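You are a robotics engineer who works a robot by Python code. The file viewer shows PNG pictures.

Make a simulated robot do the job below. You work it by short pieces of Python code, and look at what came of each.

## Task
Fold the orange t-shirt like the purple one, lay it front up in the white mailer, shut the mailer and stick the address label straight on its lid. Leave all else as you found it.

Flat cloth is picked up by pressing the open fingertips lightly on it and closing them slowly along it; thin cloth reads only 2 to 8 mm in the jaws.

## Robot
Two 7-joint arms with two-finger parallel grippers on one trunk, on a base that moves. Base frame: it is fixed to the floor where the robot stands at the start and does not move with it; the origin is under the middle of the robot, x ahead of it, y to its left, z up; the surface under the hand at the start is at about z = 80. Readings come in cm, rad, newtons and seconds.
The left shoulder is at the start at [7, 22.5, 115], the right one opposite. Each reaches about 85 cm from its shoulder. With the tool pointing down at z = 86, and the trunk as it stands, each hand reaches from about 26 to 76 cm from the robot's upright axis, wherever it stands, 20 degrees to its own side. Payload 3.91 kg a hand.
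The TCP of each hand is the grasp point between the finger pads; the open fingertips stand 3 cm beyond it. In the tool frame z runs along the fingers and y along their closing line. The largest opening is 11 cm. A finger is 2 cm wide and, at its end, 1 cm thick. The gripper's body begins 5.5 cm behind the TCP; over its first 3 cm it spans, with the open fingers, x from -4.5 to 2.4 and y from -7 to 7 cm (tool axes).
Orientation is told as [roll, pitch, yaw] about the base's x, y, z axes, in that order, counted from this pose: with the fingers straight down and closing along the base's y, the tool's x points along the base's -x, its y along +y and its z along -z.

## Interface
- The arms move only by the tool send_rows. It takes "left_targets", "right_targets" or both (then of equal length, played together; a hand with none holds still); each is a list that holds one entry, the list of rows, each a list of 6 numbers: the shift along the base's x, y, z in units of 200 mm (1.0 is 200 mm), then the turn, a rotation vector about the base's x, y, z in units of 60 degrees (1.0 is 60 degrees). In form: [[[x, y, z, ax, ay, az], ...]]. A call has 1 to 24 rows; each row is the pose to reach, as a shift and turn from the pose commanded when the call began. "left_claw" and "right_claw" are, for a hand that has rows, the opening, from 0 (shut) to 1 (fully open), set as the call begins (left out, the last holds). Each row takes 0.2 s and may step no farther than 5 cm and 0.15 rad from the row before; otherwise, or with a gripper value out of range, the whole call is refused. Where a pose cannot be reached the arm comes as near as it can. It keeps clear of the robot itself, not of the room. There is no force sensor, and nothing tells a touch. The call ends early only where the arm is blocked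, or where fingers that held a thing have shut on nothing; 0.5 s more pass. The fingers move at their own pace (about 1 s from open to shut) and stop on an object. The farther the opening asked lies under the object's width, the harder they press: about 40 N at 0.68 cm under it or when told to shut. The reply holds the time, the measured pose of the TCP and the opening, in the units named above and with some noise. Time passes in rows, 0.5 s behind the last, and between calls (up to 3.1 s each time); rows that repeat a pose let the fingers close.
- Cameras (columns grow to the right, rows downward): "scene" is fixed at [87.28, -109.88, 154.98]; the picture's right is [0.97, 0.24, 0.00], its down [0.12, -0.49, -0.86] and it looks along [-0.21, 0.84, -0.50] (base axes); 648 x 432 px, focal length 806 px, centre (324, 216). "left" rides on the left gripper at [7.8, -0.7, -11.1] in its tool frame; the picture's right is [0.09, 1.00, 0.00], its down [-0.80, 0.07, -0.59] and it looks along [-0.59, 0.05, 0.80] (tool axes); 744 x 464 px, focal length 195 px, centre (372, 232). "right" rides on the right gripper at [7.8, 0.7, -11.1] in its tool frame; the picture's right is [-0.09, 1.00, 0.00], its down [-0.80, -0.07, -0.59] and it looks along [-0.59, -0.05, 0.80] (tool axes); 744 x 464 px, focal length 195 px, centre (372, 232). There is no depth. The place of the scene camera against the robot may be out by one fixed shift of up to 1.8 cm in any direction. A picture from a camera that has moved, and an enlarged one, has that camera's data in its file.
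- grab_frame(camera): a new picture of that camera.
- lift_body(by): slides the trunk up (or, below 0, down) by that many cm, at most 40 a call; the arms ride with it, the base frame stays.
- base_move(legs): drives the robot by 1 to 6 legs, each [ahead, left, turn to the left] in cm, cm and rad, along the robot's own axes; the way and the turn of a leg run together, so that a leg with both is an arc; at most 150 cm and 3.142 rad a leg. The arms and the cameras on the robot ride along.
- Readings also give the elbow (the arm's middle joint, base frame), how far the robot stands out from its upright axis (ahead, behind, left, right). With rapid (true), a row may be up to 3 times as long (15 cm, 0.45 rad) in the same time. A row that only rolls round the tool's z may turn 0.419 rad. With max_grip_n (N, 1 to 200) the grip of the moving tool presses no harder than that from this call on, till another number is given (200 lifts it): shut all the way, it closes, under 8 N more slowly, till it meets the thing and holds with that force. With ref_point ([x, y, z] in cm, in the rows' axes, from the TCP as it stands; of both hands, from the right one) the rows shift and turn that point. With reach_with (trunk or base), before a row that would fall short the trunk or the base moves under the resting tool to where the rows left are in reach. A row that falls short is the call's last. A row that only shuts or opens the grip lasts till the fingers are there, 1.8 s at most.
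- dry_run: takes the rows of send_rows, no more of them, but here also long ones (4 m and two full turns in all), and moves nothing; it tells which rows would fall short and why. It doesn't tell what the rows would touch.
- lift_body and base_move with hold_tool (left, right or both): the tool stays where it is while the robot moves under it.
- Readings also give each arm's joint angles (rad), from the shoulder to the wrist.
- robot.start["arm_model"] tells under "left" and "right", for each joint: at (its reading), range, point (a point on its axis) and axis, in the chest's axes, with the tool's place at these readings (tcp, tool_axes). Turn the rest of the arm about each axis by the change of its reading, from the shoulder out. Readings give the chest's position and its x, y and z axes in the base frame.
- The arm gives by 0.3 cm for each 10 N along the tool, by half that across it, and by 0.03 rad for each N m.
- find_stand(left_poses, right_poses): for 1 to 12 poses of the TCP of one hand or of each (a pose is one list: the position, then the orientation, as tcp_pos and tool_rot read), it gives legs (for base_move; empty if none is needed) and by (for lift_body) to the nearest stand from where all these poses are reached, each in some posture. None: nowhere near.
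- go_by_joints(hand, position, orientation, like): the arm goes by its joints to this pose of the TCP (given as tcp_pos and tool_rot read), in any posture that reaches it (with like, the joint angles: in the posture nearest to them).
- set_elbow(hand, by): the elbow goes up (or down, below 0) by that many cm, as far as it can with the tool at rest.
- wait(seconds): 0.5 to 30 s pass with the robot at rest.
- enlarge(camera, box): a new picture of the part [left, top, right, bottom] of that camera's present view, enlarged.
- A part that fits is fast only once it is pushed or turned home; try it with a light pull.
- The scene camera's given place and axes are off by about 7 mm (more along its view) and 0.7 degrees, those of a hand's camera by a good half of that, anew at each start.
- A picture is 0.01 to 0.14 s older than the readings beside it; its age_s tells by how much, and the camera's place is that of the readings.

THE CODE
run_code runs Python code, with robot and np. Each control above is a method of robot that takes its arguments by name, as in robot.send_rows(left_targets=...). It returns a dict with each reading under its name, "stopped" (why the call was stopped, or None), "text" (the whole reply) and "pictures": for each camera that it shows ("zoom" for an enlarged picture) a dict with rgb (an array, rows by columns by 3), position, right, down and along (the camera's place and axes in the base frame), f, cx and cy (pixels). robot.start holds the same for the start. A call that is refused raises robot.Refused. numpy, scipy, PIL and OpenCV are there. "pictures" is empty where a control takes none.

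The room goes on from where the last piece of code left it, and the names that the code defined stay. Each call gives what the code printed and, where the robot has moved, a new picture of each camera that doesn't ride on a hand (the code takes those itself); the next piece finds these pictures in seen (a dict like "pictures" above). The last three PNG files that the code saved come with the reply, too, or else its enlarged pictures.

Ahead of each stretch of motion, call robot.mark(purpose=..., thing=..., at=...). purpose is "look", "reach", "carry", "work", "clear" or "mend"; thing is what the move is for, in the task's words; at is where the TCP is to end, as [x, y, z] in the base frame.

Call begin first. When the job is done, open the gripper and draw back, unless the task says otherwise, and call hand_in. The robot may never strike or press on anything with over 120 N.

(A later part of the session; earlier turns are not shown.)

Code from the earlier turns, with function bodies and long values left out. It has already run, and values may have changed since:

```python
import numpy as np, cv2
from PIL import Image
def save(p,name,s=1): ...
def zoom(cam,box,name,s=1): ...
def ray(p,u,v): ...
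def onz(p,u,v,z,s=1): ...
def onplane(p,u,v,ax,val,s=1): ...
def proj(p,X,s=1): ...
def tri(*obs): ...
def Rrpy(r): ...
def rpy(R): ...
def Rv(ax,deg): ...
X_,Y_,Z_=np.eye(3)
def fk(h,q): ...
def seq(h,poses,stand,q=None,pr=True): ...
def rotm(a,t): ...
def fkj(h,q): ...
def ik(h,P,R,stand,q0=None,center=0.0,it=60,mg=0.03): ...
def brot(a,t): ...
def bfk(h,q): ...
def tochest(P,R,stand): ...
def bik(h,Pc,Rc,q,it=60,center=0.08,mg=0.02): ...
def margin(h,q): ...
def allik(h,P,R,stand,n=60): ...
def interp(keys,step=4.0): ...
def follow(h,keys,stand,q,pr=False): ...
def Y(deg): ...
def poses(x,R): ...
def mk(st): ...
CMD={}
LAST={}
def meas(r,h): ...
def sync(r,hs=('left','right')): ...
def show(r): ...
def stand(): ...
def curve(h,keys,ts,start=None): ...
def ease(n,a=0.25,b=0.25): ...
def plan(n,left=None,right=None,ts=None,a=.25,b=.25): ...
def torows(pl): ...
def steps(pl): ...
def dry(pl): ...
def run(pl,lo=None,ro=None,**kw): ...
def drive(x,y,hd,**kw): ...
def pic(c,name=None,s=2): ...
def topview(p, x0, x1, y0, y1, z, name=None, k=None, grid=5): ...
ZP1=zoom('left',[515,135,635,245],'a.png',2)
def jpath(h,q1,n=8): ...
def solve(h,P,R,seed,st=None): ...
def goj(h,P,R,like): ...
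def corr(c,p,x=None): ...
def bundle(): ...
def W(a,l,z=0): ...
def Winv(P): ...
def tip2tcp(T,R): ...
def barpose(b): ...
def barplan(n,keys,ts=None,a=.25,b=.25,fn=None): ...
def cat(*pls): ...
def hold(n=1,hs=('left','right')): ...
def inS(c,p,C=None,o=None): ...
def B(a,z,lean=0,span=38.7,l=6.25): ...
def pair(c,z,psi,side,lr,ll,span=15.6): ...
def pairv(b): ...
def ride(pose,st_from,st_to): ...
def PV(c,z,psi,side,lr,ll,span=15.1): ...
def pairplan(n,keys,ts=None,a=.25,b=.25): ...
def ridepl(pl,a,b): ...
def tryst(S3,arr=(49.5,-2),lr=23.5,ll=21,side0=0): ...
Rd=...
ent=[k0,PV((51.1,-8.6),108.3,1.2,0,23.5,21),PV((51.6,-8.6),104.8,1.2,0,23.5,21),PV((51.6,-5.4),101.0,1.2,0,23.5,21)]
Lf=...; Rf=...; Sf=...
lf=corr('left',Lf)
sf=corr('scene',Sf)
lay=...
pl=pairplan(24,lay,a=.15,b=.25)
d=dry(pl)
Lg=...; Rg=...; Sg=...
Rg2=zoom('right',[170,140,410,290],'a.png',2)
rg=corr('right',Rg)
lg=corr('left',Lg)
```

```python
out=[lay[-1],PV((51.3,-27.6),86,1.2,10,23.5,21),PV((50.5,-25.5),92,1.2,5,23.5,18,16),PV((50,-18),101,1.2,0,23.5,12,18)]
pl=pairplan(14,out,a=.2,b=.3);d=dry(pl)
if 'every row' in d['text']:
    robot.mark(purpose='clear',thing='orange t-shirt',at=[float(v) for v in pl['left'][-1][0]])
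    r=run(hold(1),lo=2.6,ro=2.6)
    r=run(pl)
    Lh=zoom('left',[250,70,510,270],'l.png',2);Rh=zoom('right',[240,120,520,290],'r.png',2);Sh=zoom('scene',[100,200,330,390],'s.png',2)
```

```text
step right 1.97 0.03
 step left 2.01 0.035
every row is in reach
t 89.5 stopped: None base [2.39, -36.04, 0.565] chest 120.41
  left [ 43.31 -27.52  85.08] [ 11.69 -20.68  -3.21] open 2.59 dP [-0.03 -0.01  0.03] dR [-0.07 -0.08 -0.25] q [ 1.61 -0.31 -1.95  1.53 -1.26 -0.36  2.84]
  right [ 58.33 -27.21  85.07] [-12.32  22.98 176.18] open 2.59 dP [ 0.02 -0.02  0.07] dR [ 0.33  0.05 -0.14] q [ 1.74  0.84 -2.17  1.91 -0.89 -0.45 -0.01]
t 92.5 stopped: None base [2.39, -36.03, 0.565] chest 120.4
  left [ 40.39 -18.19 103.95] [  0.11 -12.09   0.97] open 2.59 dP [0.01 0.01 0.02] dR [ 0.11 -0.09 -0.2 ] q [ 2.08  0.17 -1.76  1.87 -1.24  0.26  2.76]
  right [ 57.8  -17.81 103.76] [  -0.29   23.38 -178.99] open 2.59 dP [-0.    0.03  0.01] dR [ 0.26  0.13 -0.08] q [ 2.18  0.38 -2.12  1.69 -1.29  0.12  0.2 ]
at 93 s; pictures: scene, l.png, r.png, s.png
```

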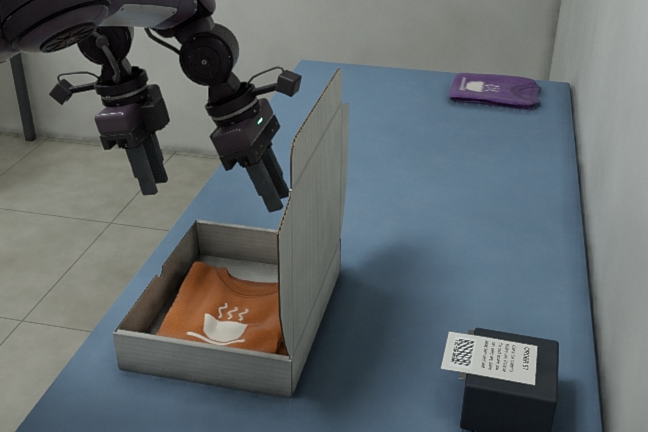

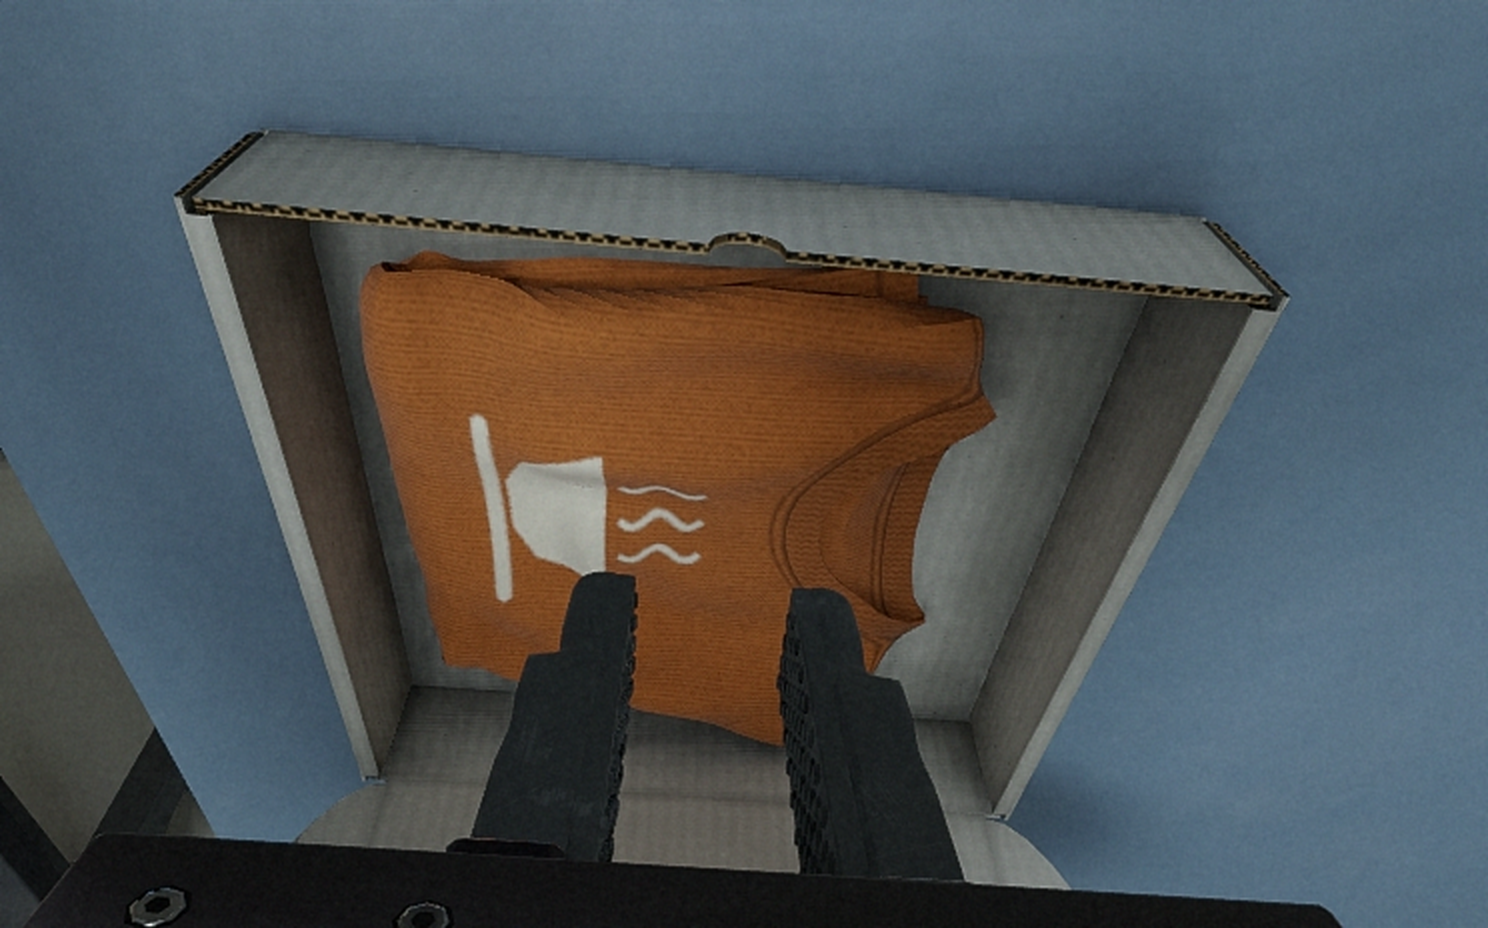

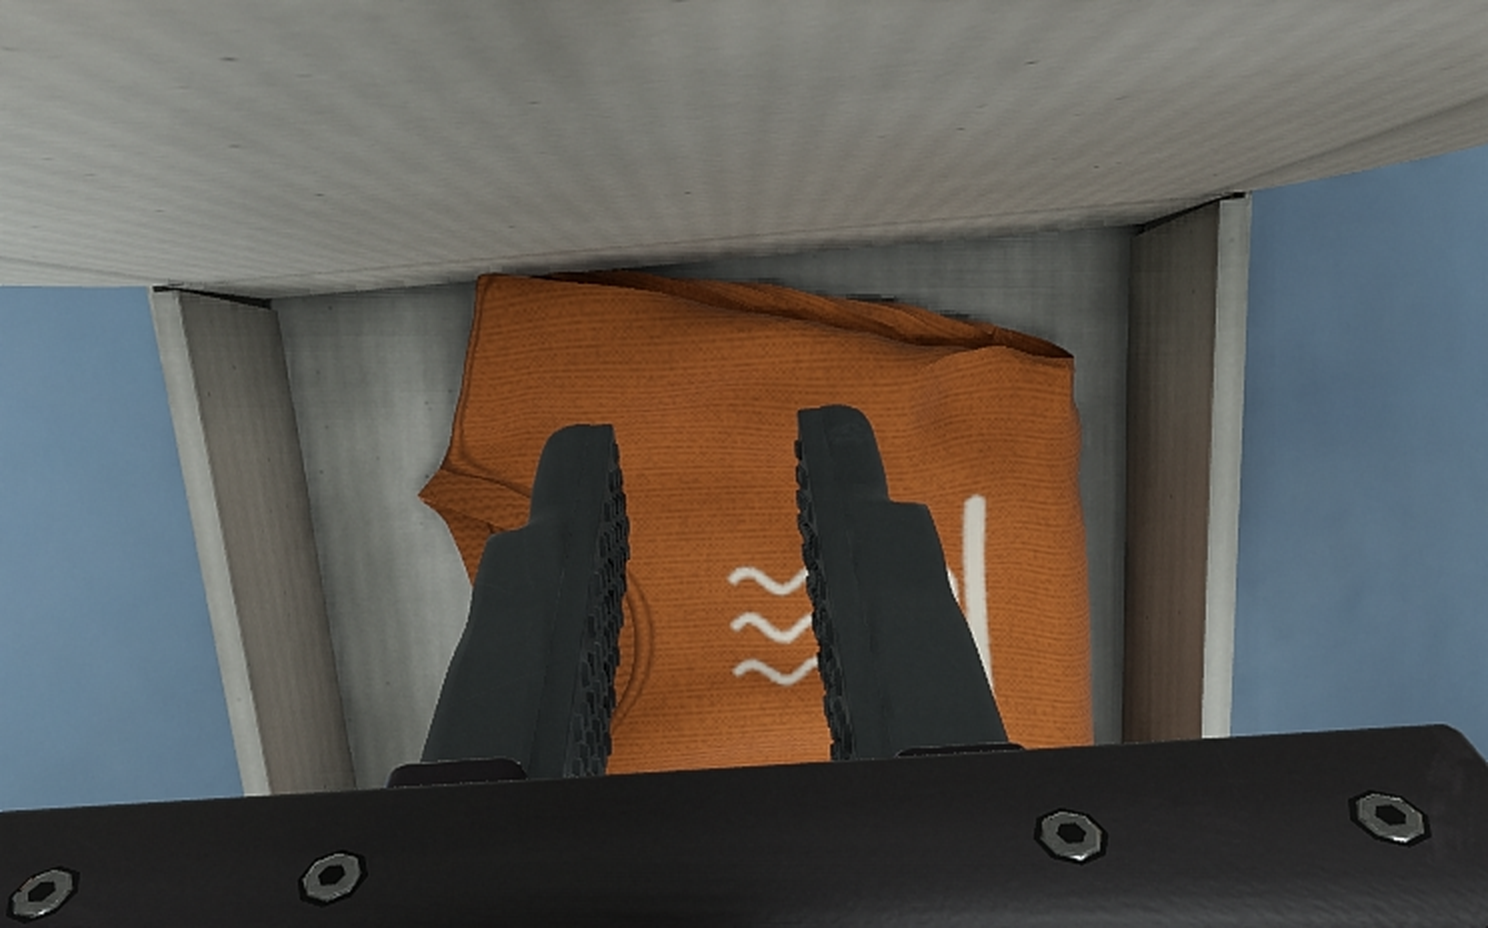

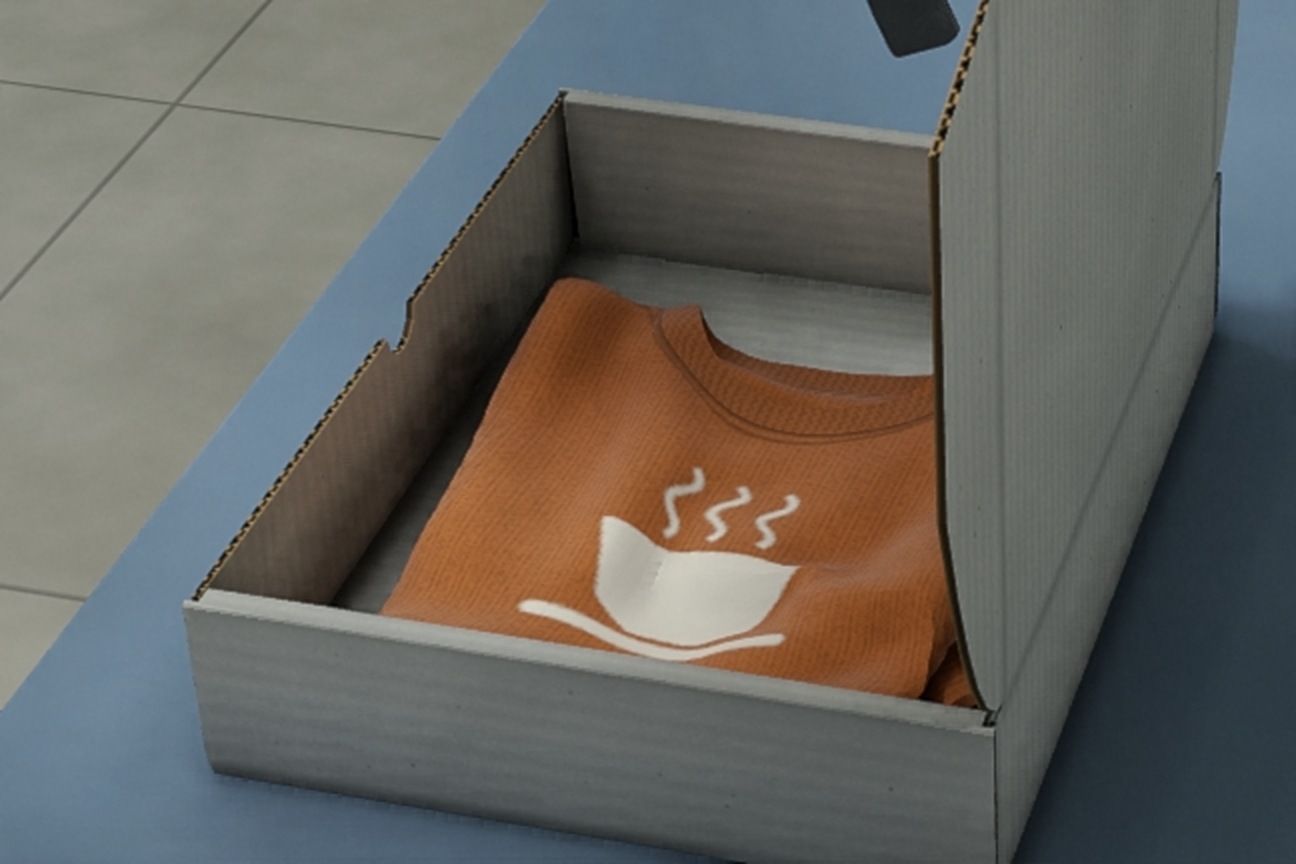

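```python
lh=corr('left',Lh);rh=corr('right',Rh);sh=corr('scene',Sh)
print('collar N',tri((lh,996,416,2),(sh,700,306,2)))
print('collar S',tri((lh,925,621,2),(rh,418,494,2)))
print('shoulder N',tri((lh,980,320,2),(sh,560,281,2)))
print('shoulder S',tri((rh,480,275,2),(corr('right',Rg2),161,172,2)))
print('fold S',tri((lh,444,664,2),(rh,1073,357,2)))
print('logo N',tri((lh,478,417,2),(sh,520,606,2)),'logo S',tri((lh,505,600,2),(sh,782,639,2),(rh,975,496,2)))
print('cupN',tri((lh,602,457,2),(sh,604,517,2)),'cupS',tri((sh,798,567,2),(corr('right',Rg2),936,714,2)))
print('hem N corner',[onz(lh,918,275,z,2) for z in(80.5,81.5)],'fold N',[onz(lh,370,275,z,2) for z in(81.5,82.5)])
i1=topview(lh,37,67,-35,0,82.0,None,grid=2,k=21);i2=topview(rh,37,67,-35,0,82.0,None,grid=2,k=21)
# the purple one, turned the same way
Cp=Rv(Z_,-90+1);op=np.array([83,85.6,0])-Cp@np.array([52,-18,0])
i3=topview(inS('left',ZP1,Cp,op),37,67,-35,0,81.5,None,grid=2,k=21);i4=topview(inS('right',Rd,Cp,op),37,67,-35,0,81.5,None,grid=2,k=21)
Image.fromarray(np.vstack([np.hstack([i1,i2]),np.hstack([i3,i4])])).save('a.png')
```

```text
collar N (array([46.22, -7.22, 81.63]), [0.01, 0.01])
collar S (array([56.78, -6.85, 80.89]), [0.01, 0.01])
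shoulder N (array([42.06, -9.59, 83.54]), [0.05, 0.05])
shoulder S (array([ 63.77, -10.41,  83.29]), [0.01, 0.01])
fold S (array([ 60.23, -28.99,  82.74]), [0.01, 0.01])
logo N (array([ 47.42, -26.24,  83.02]), [0.07, 0.07]) logo S (array([ 55.86, -25.85,  83.06]), [0.04, 0.12, 0.13])
cupN (array([ 48.4 , -21.73,  83.33]), [0.03, 0.03]) cupS (array([ 54.92, -21.45,  82.31]), [0.19, 0.19])
hem N corner [array([ 42.05, -11.18,  80.5 ]), array([ 41.69, -11.42,  81.5 ])] fold N [array([ 43.56, -29.72,  81.5 ]), array([ 43.14, -29.39,  82.5 ])]
at 93 s; pictures: a.png
```

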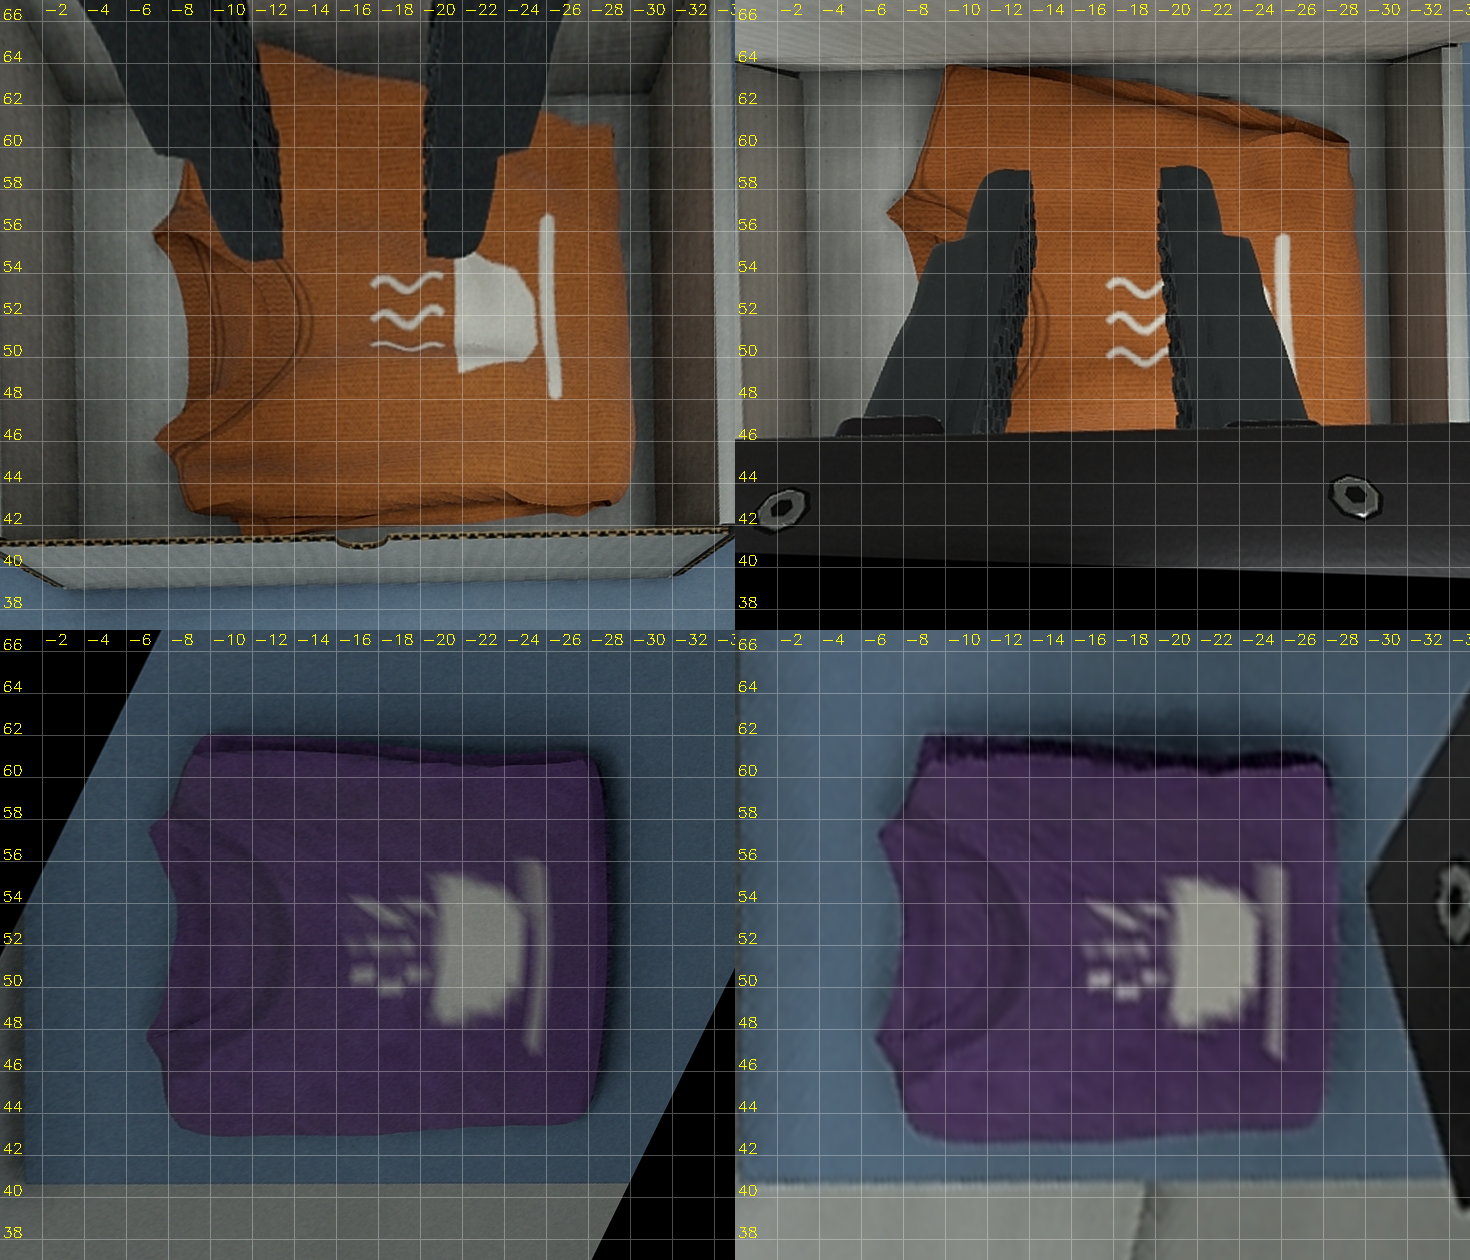

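```python
def inTool(c,p,h=None,r=None):
    P,R=meas(r or LAST['r'],h or c);return inS(c,p,R,P)
lt=inTool('left',Lh)
print('finger',[onplane(lt,u,v,0,1.0,2) for u,v in((635,577),(585,575),(562,652),(527,657),(632,657),(480,800),(612,800))])
print('cam box',[onplane(corr('scene',Sg),u,v,1,y,2) for u,v,y in((864,290,-30),(862,275,-28))])
print('fold edge far',[onz(rh,u,v,82.2,2) for u,v in((1073,370),(1080,440),(1081,520),(1090,700))],'wall',[onz(rh,u,v,86.55,2) for u,v in((1217,300),(1208,600))])
print('fold edge near',[onz(lh,u,v,82.2,2) for u,v in((362,290),(362,330),(375,400))],'wall',[onz(lh,u,v,86.55,2) for u,v in((215,225),(250,340))])
Cb=Rv(Z_,1.2)
def HR(x,y,z,lean,side=0): return tip2tcp((x,y,z),Cb@Rv(X_,side)@Rv(Y_,-lean)@Y(180))
def HL(x,y,z,lean,side=0): return tip2tcp((x,y,z),Cb@Rv(X_,side)@Rv(Y_,-lean)@Y(0))
t1=plan(4,right=[HR(58.3,-27.6,88,31),HR(58.7,-27.75,81.4,33)],left=[HL(41,-15,101,14),HL(41,-14,101,14)])
save_=dict(CMD)
for h in t1:CMD[h]=t1[h][-1]
t2=plan(5,right=[HR(58.2,-26,81.6,22),HR(57.9,-26,81.8,13.5),HR(57.9,-26,81.8,13.5)],left=[HL(41.5,-20,97,14),HL(43,-27.5,90,14),HL(45,-28,81.1,14)],ts=[1,2,3])
for h in t1:CMD[h]=t2[h][-1]
t3=plan(8,right=[HR(57.7,-19,92,13.5),HR(57.4,-5.4,101,13.5),HR(57.9,-26.8,82.3,13.5,11)],left=[HL(44.9,-19.3,92,21),HL(44.6,-5.7,101,21),HL(45.1,-27.1,82.3,21,11)])
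CMD.update(save_)
print(robot.dry_run(**torows(cat(t1,t2,t3)))['text'])
```

```text
finger [array([ 1.  , -1.44,  2.74]), array([ 1.  , -2.29,  2.68]), array([ 1.  , -2.35,  0.07]), array([ 1.  , -2.82, -0.13]), array([ 1.  , -1.32,  0.07]), array([ 1.  , -2.85, -3.39]), array([ 1.  , -1.34, -3.25])]
cam box [array([ 62.12, -30.  , 100.05]), array([ 61.43, -28.  ,  99.21])]
fold edge far [array([ 59.81, -29.17,  82.2 ]), array([ 57.55, -29.45,  82.2 ]), array([ 54.89, -29.55,  82.2 ]), array([ 48.55, -30.03,  82.2 ])] wall [array([ 61.59, -31.74,  86.55]), array([ 53.02, -31.95,  86.55])]
fold edge near [array([ 43.78, -29.84,  82.2 ]), array([ 45.13, -30.09,  82.2 ]), array([ 47.67, -30.09,  82.2 ])] wall [array([ 40.58, -32.06,  86.55]), array([ 43.72, -31.98,  86.55])]
every row is in reach
at 93 s; pictures: scene
```

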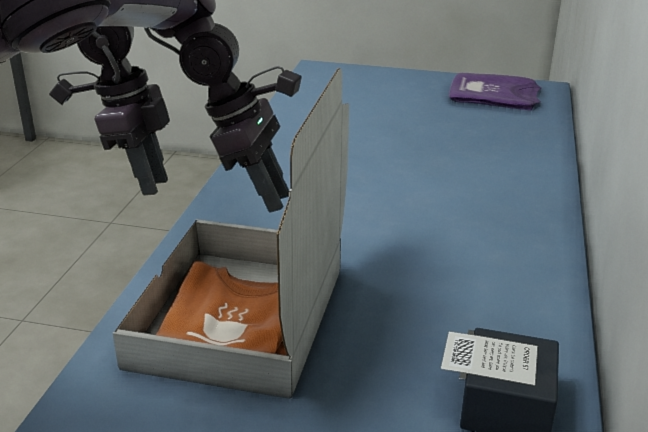

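```python
robot.mark(purpose='mend',thing='orange t-shirt, side fold that rolled out',at=[57.1,-27.75,84])
pl=plan(14,right=[HR(57.5,-27.3,90,31),HR(58.7,-27.75,81.45,33)],left=[HL(41,-16.5,101,14),HL(41,-16,101,14)],a=.2,b=.5);steps(pl)
r=run(pl,lo=4.4,ro=4.4)
Ri=zoom('right',[230,100,514,280],'r.png',2);Li=zoom('left',[200,100,480,280],'l.png',2);Si=zoom('scene',[110,250,330,400],'s.png',2)
```

```text
step left 0.3 0.005
 step right 2.51 0.02
t 95.8 stopped: None base [2.39, -36.04, 0.565] chest 120.46
  left [ 40.29 -16.04 103.95] [  0.29 -14.09   0.92] open 4.38 dP [ 0.02 -0.02  0.04] dR [ 0.28 -0.09 -0.21] q [ 2.08  0.24 -1.77  1.91 -1.23  0.21  2.72]
  right [ 56.99 -27.76  84.16] [  -0.57   32.89 -179.22] open 4.38 dP [-0.08  0.02  0.19] dR [ 0.48  0.12 -0.11] q [ 1.69  0.64 -2.17  1.89 -1.15 -0.64  0.22]
at 96 s; pictures: scene, r.png, l.png, s.png
```

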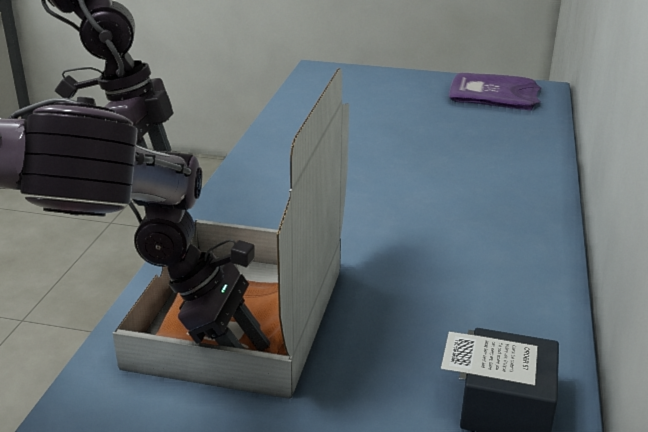

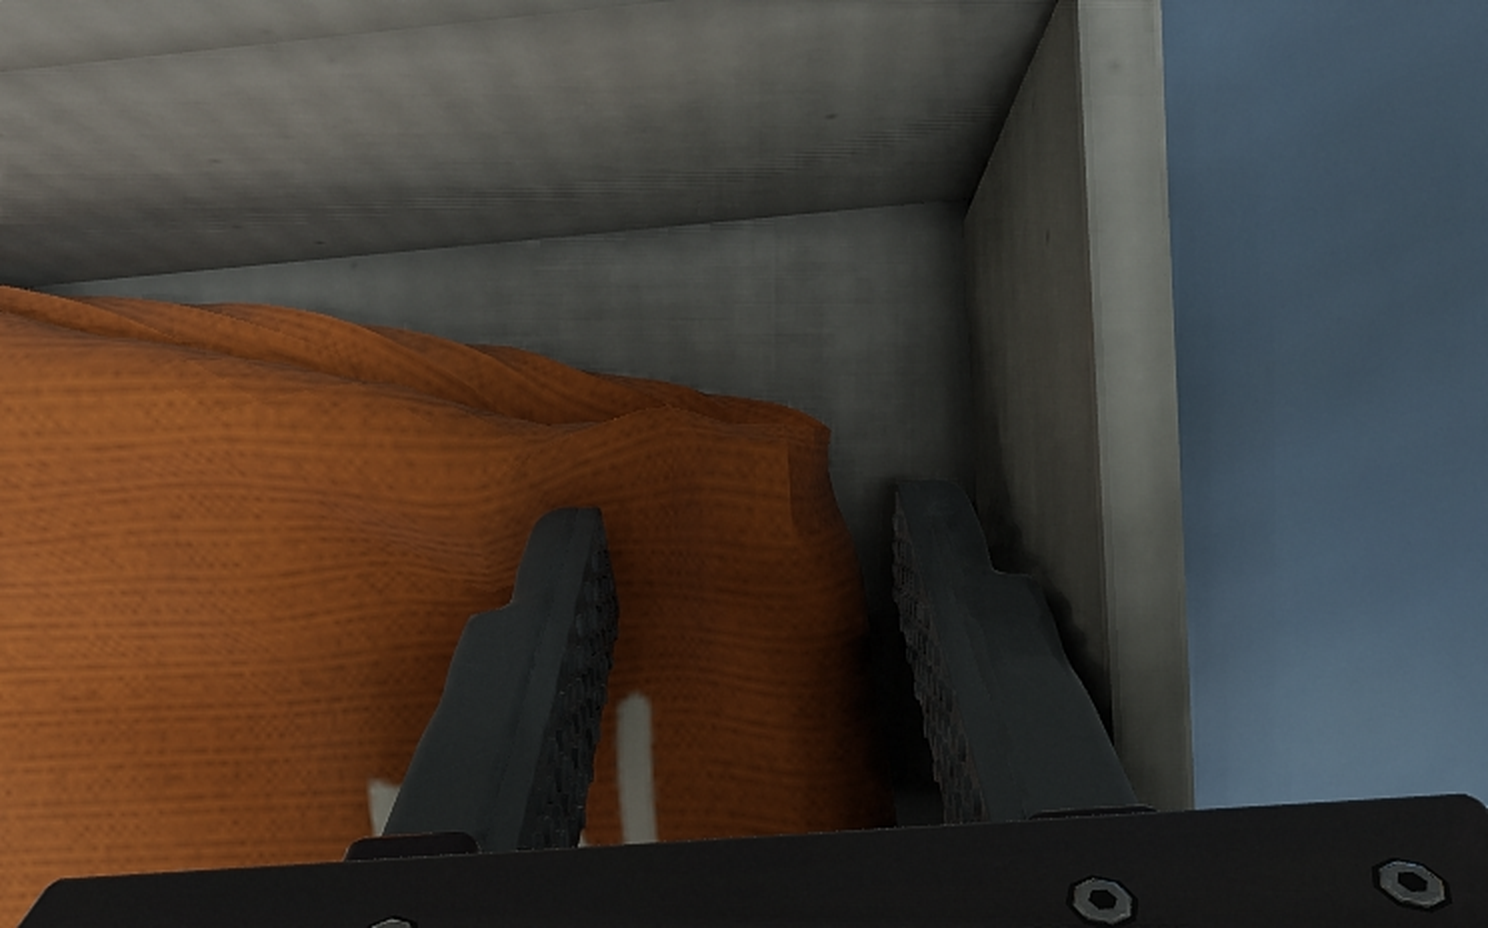

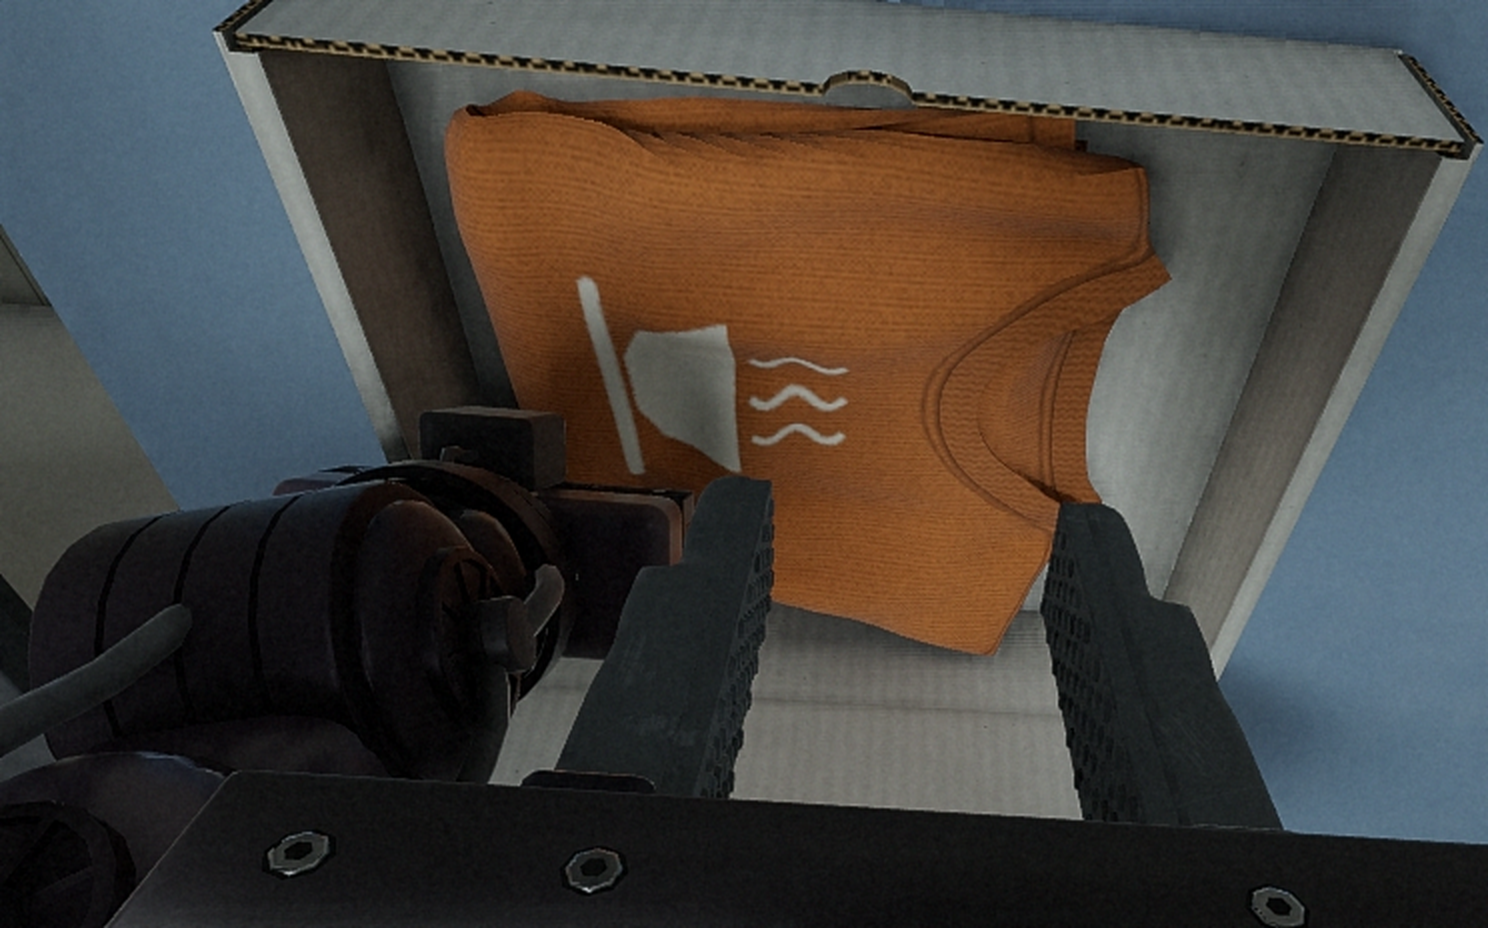

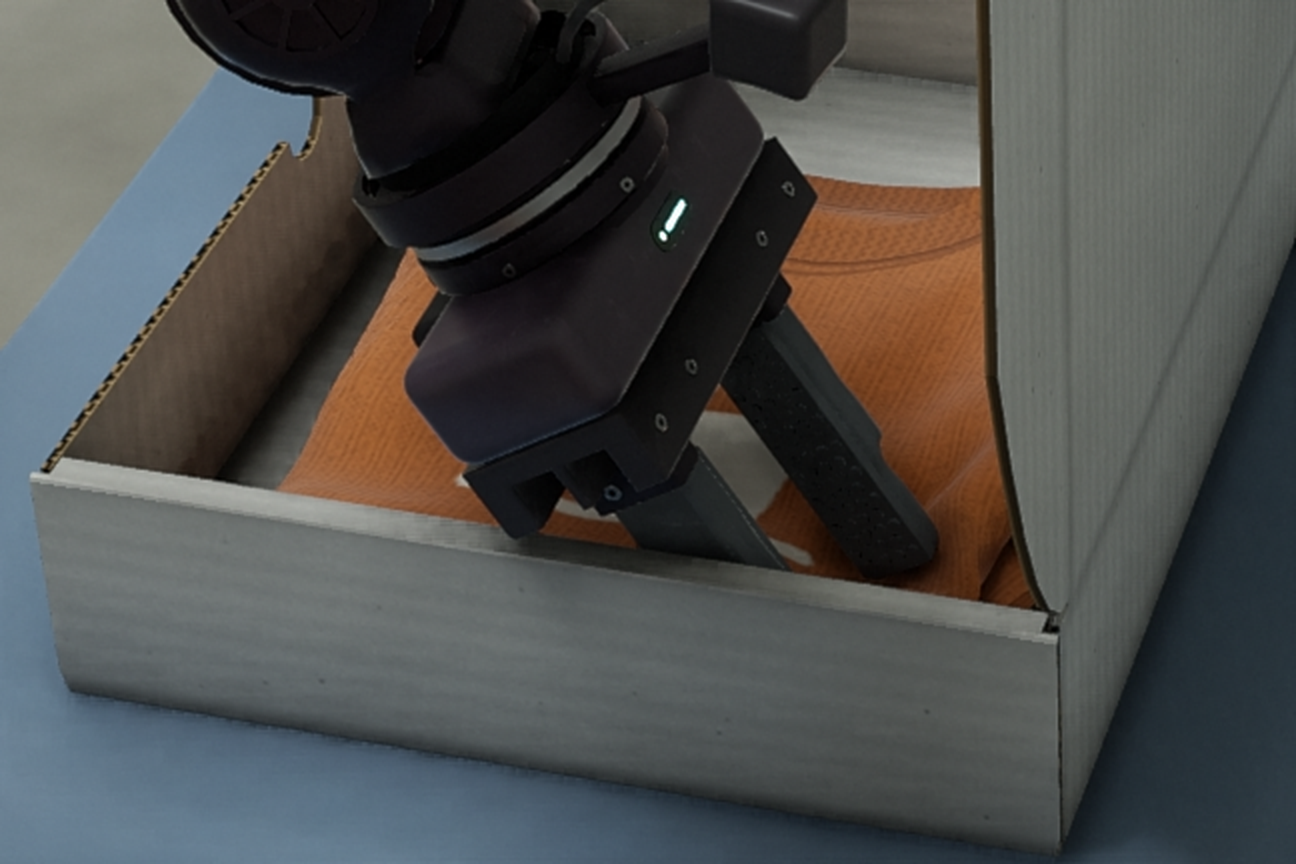

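```python
r=run(plan(8,right=[HR(58.7,-26.1,81.45,33)],a=.2,b=.2),ro=0,max_grip_n=25)
Ri=zoom('right',[230,100,514,280],'r.png',2);Li=zoom('left',[200,100,480,280],'l.png',2);Si=zoom('scene',[110,250,330,400],'s.png',2)
rr=robot.grab_frame(camera='right');print(rr.get('right_opening'))
```

```text
t 97.8 stopped: None base [2.39, -36.04, 0.565] chest 120.46
  left [ 40.29 -16.02 103.95] [  0.29 -13.98   0.92] open 4.38 dP [ 0.02 -0.    0.04] dR [ 0.28  0.02 -0.21] q [ 2.08  0.24 -1.77  1.91 -1.23  0.21  2.72]
  right [ 57.   -26.11  84.17] [  -0.29   33.17 -178.88] open 0.59 dP [-0.07  0.02  0.2 ] dR [ 0.24 -0.17  0.08] q [ 1.68  0.59 -2.15  1.84 -1.17 -0.62  0.24]
None
at 98 s; pictures: scene, r.png, l.png, s.png
```

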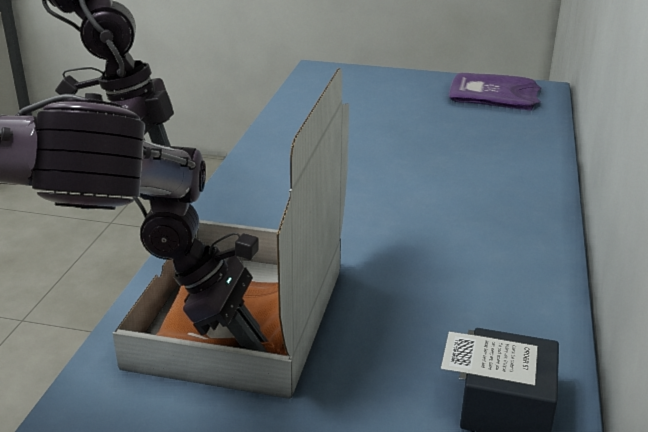

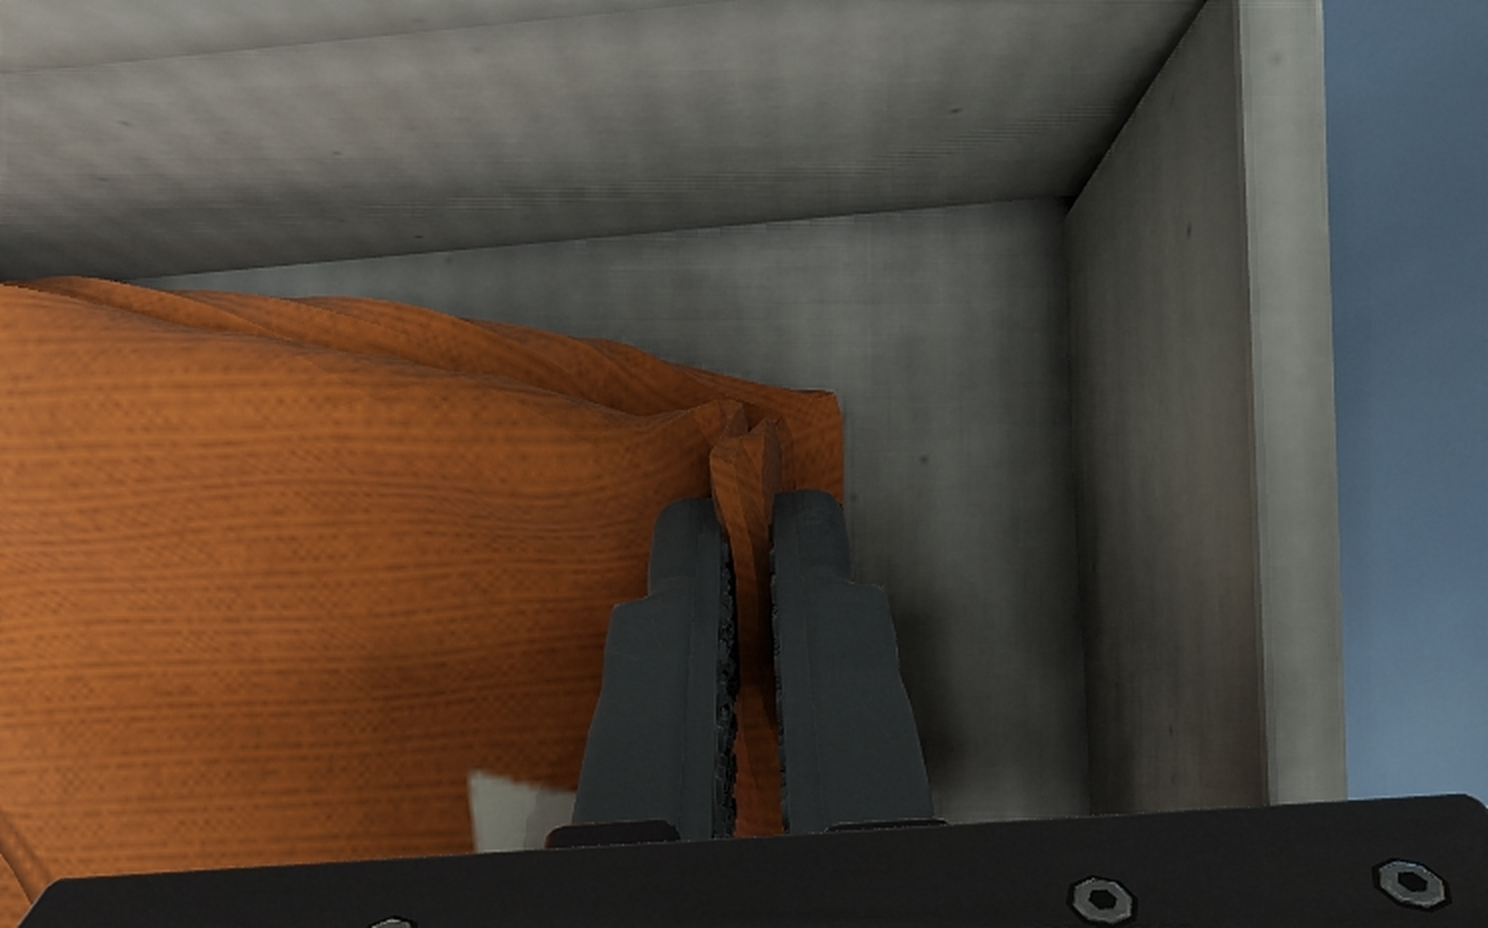

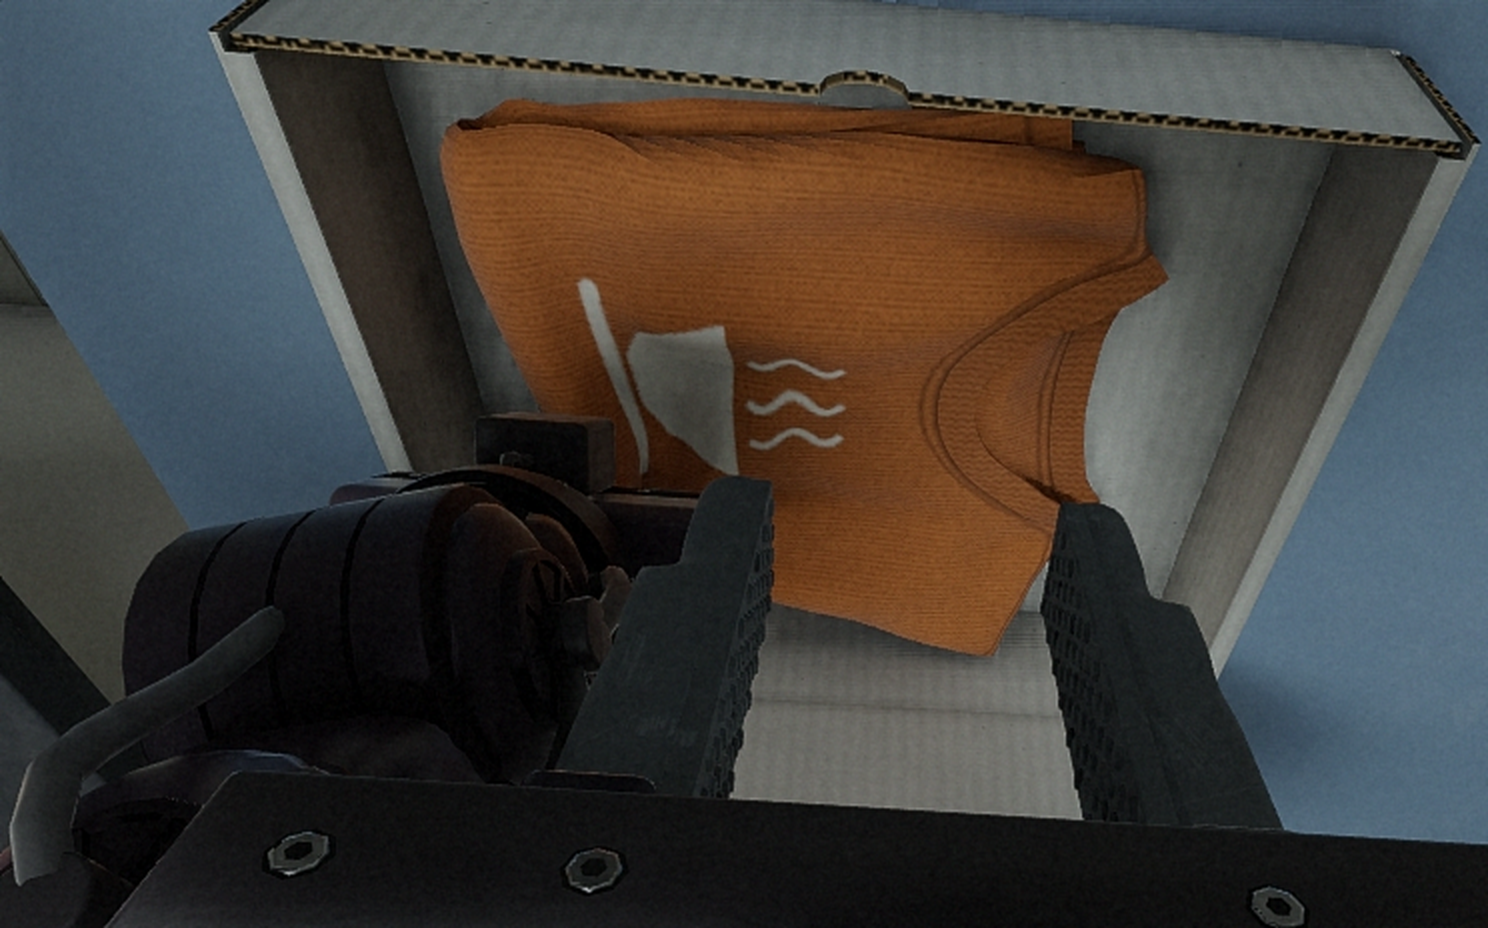

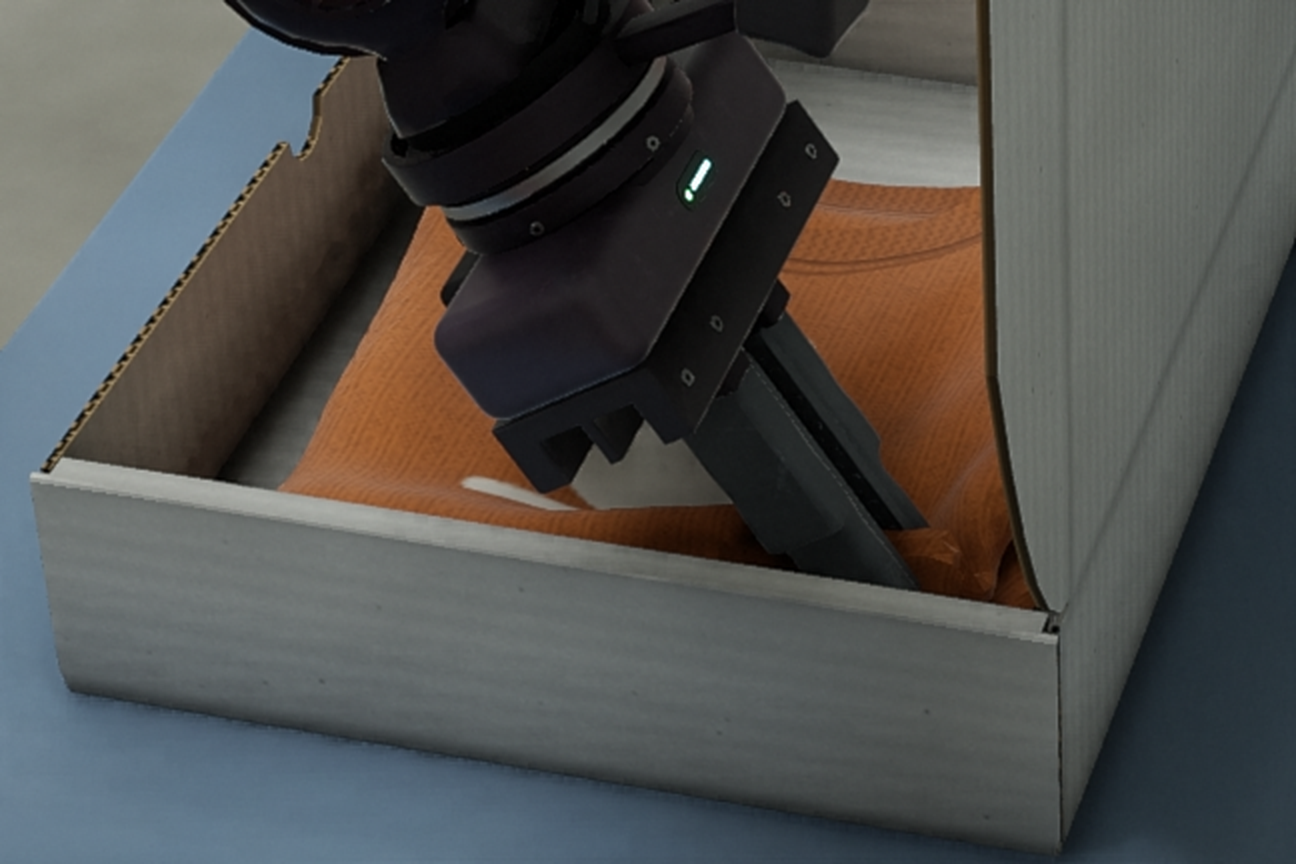

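```python
pl=plan(18,right=[HR(58.45,-26.1,81.8,21),HR(58.3,-26.1,82,13.5),HR(58.3,-26.1,82,13.5)],left=[HL(41.8,-21,96,14),HL(43.3,-28.0,88.5,14,-2),HL(45.1,-28.15,81.1,14,-2)],ts=[1,2,3],a=.2,b=.45)
d=dry(pl)
if 'every row' in d['text']:
    r=run(pl)
    Rj=zoom('right',[230,100,514,280],'r.png',2);Lj=zoom('left',[230,100,514,280],'l.png',2);Sj=zoom('scene',[110,250,330,400],'s.png',2)
```

```text
step left 2.59 0.008
 step right 0.16 0.046
every row is in reach
t 101.8 stopped: None base [2.39, -36.04, 0.565] chest 120.2
  left [ 44.37 -28.15  84.2 ] [ -2.01 -13.98   1.6 ] open 4.38 dP [-0.   -0.09  0.19] dR [ 0.05  0.01 -0.08] q [ 1.52 -0.18 -1.86  1.48 -1.14 -0.23  2.67]
  right [ 57.56 -26.17  84.97] [  -0.29   13.69 -178.88] open 0.59 dP [-0.04 -0.06  0.05] dR [ 0.28 -0.19 -0.01] q [ 1.71  0.68 -2.07  1.72 -1.15 -0.2   0.01]
at 102 s; pictures: scene, r.png, l.png, s.png
```

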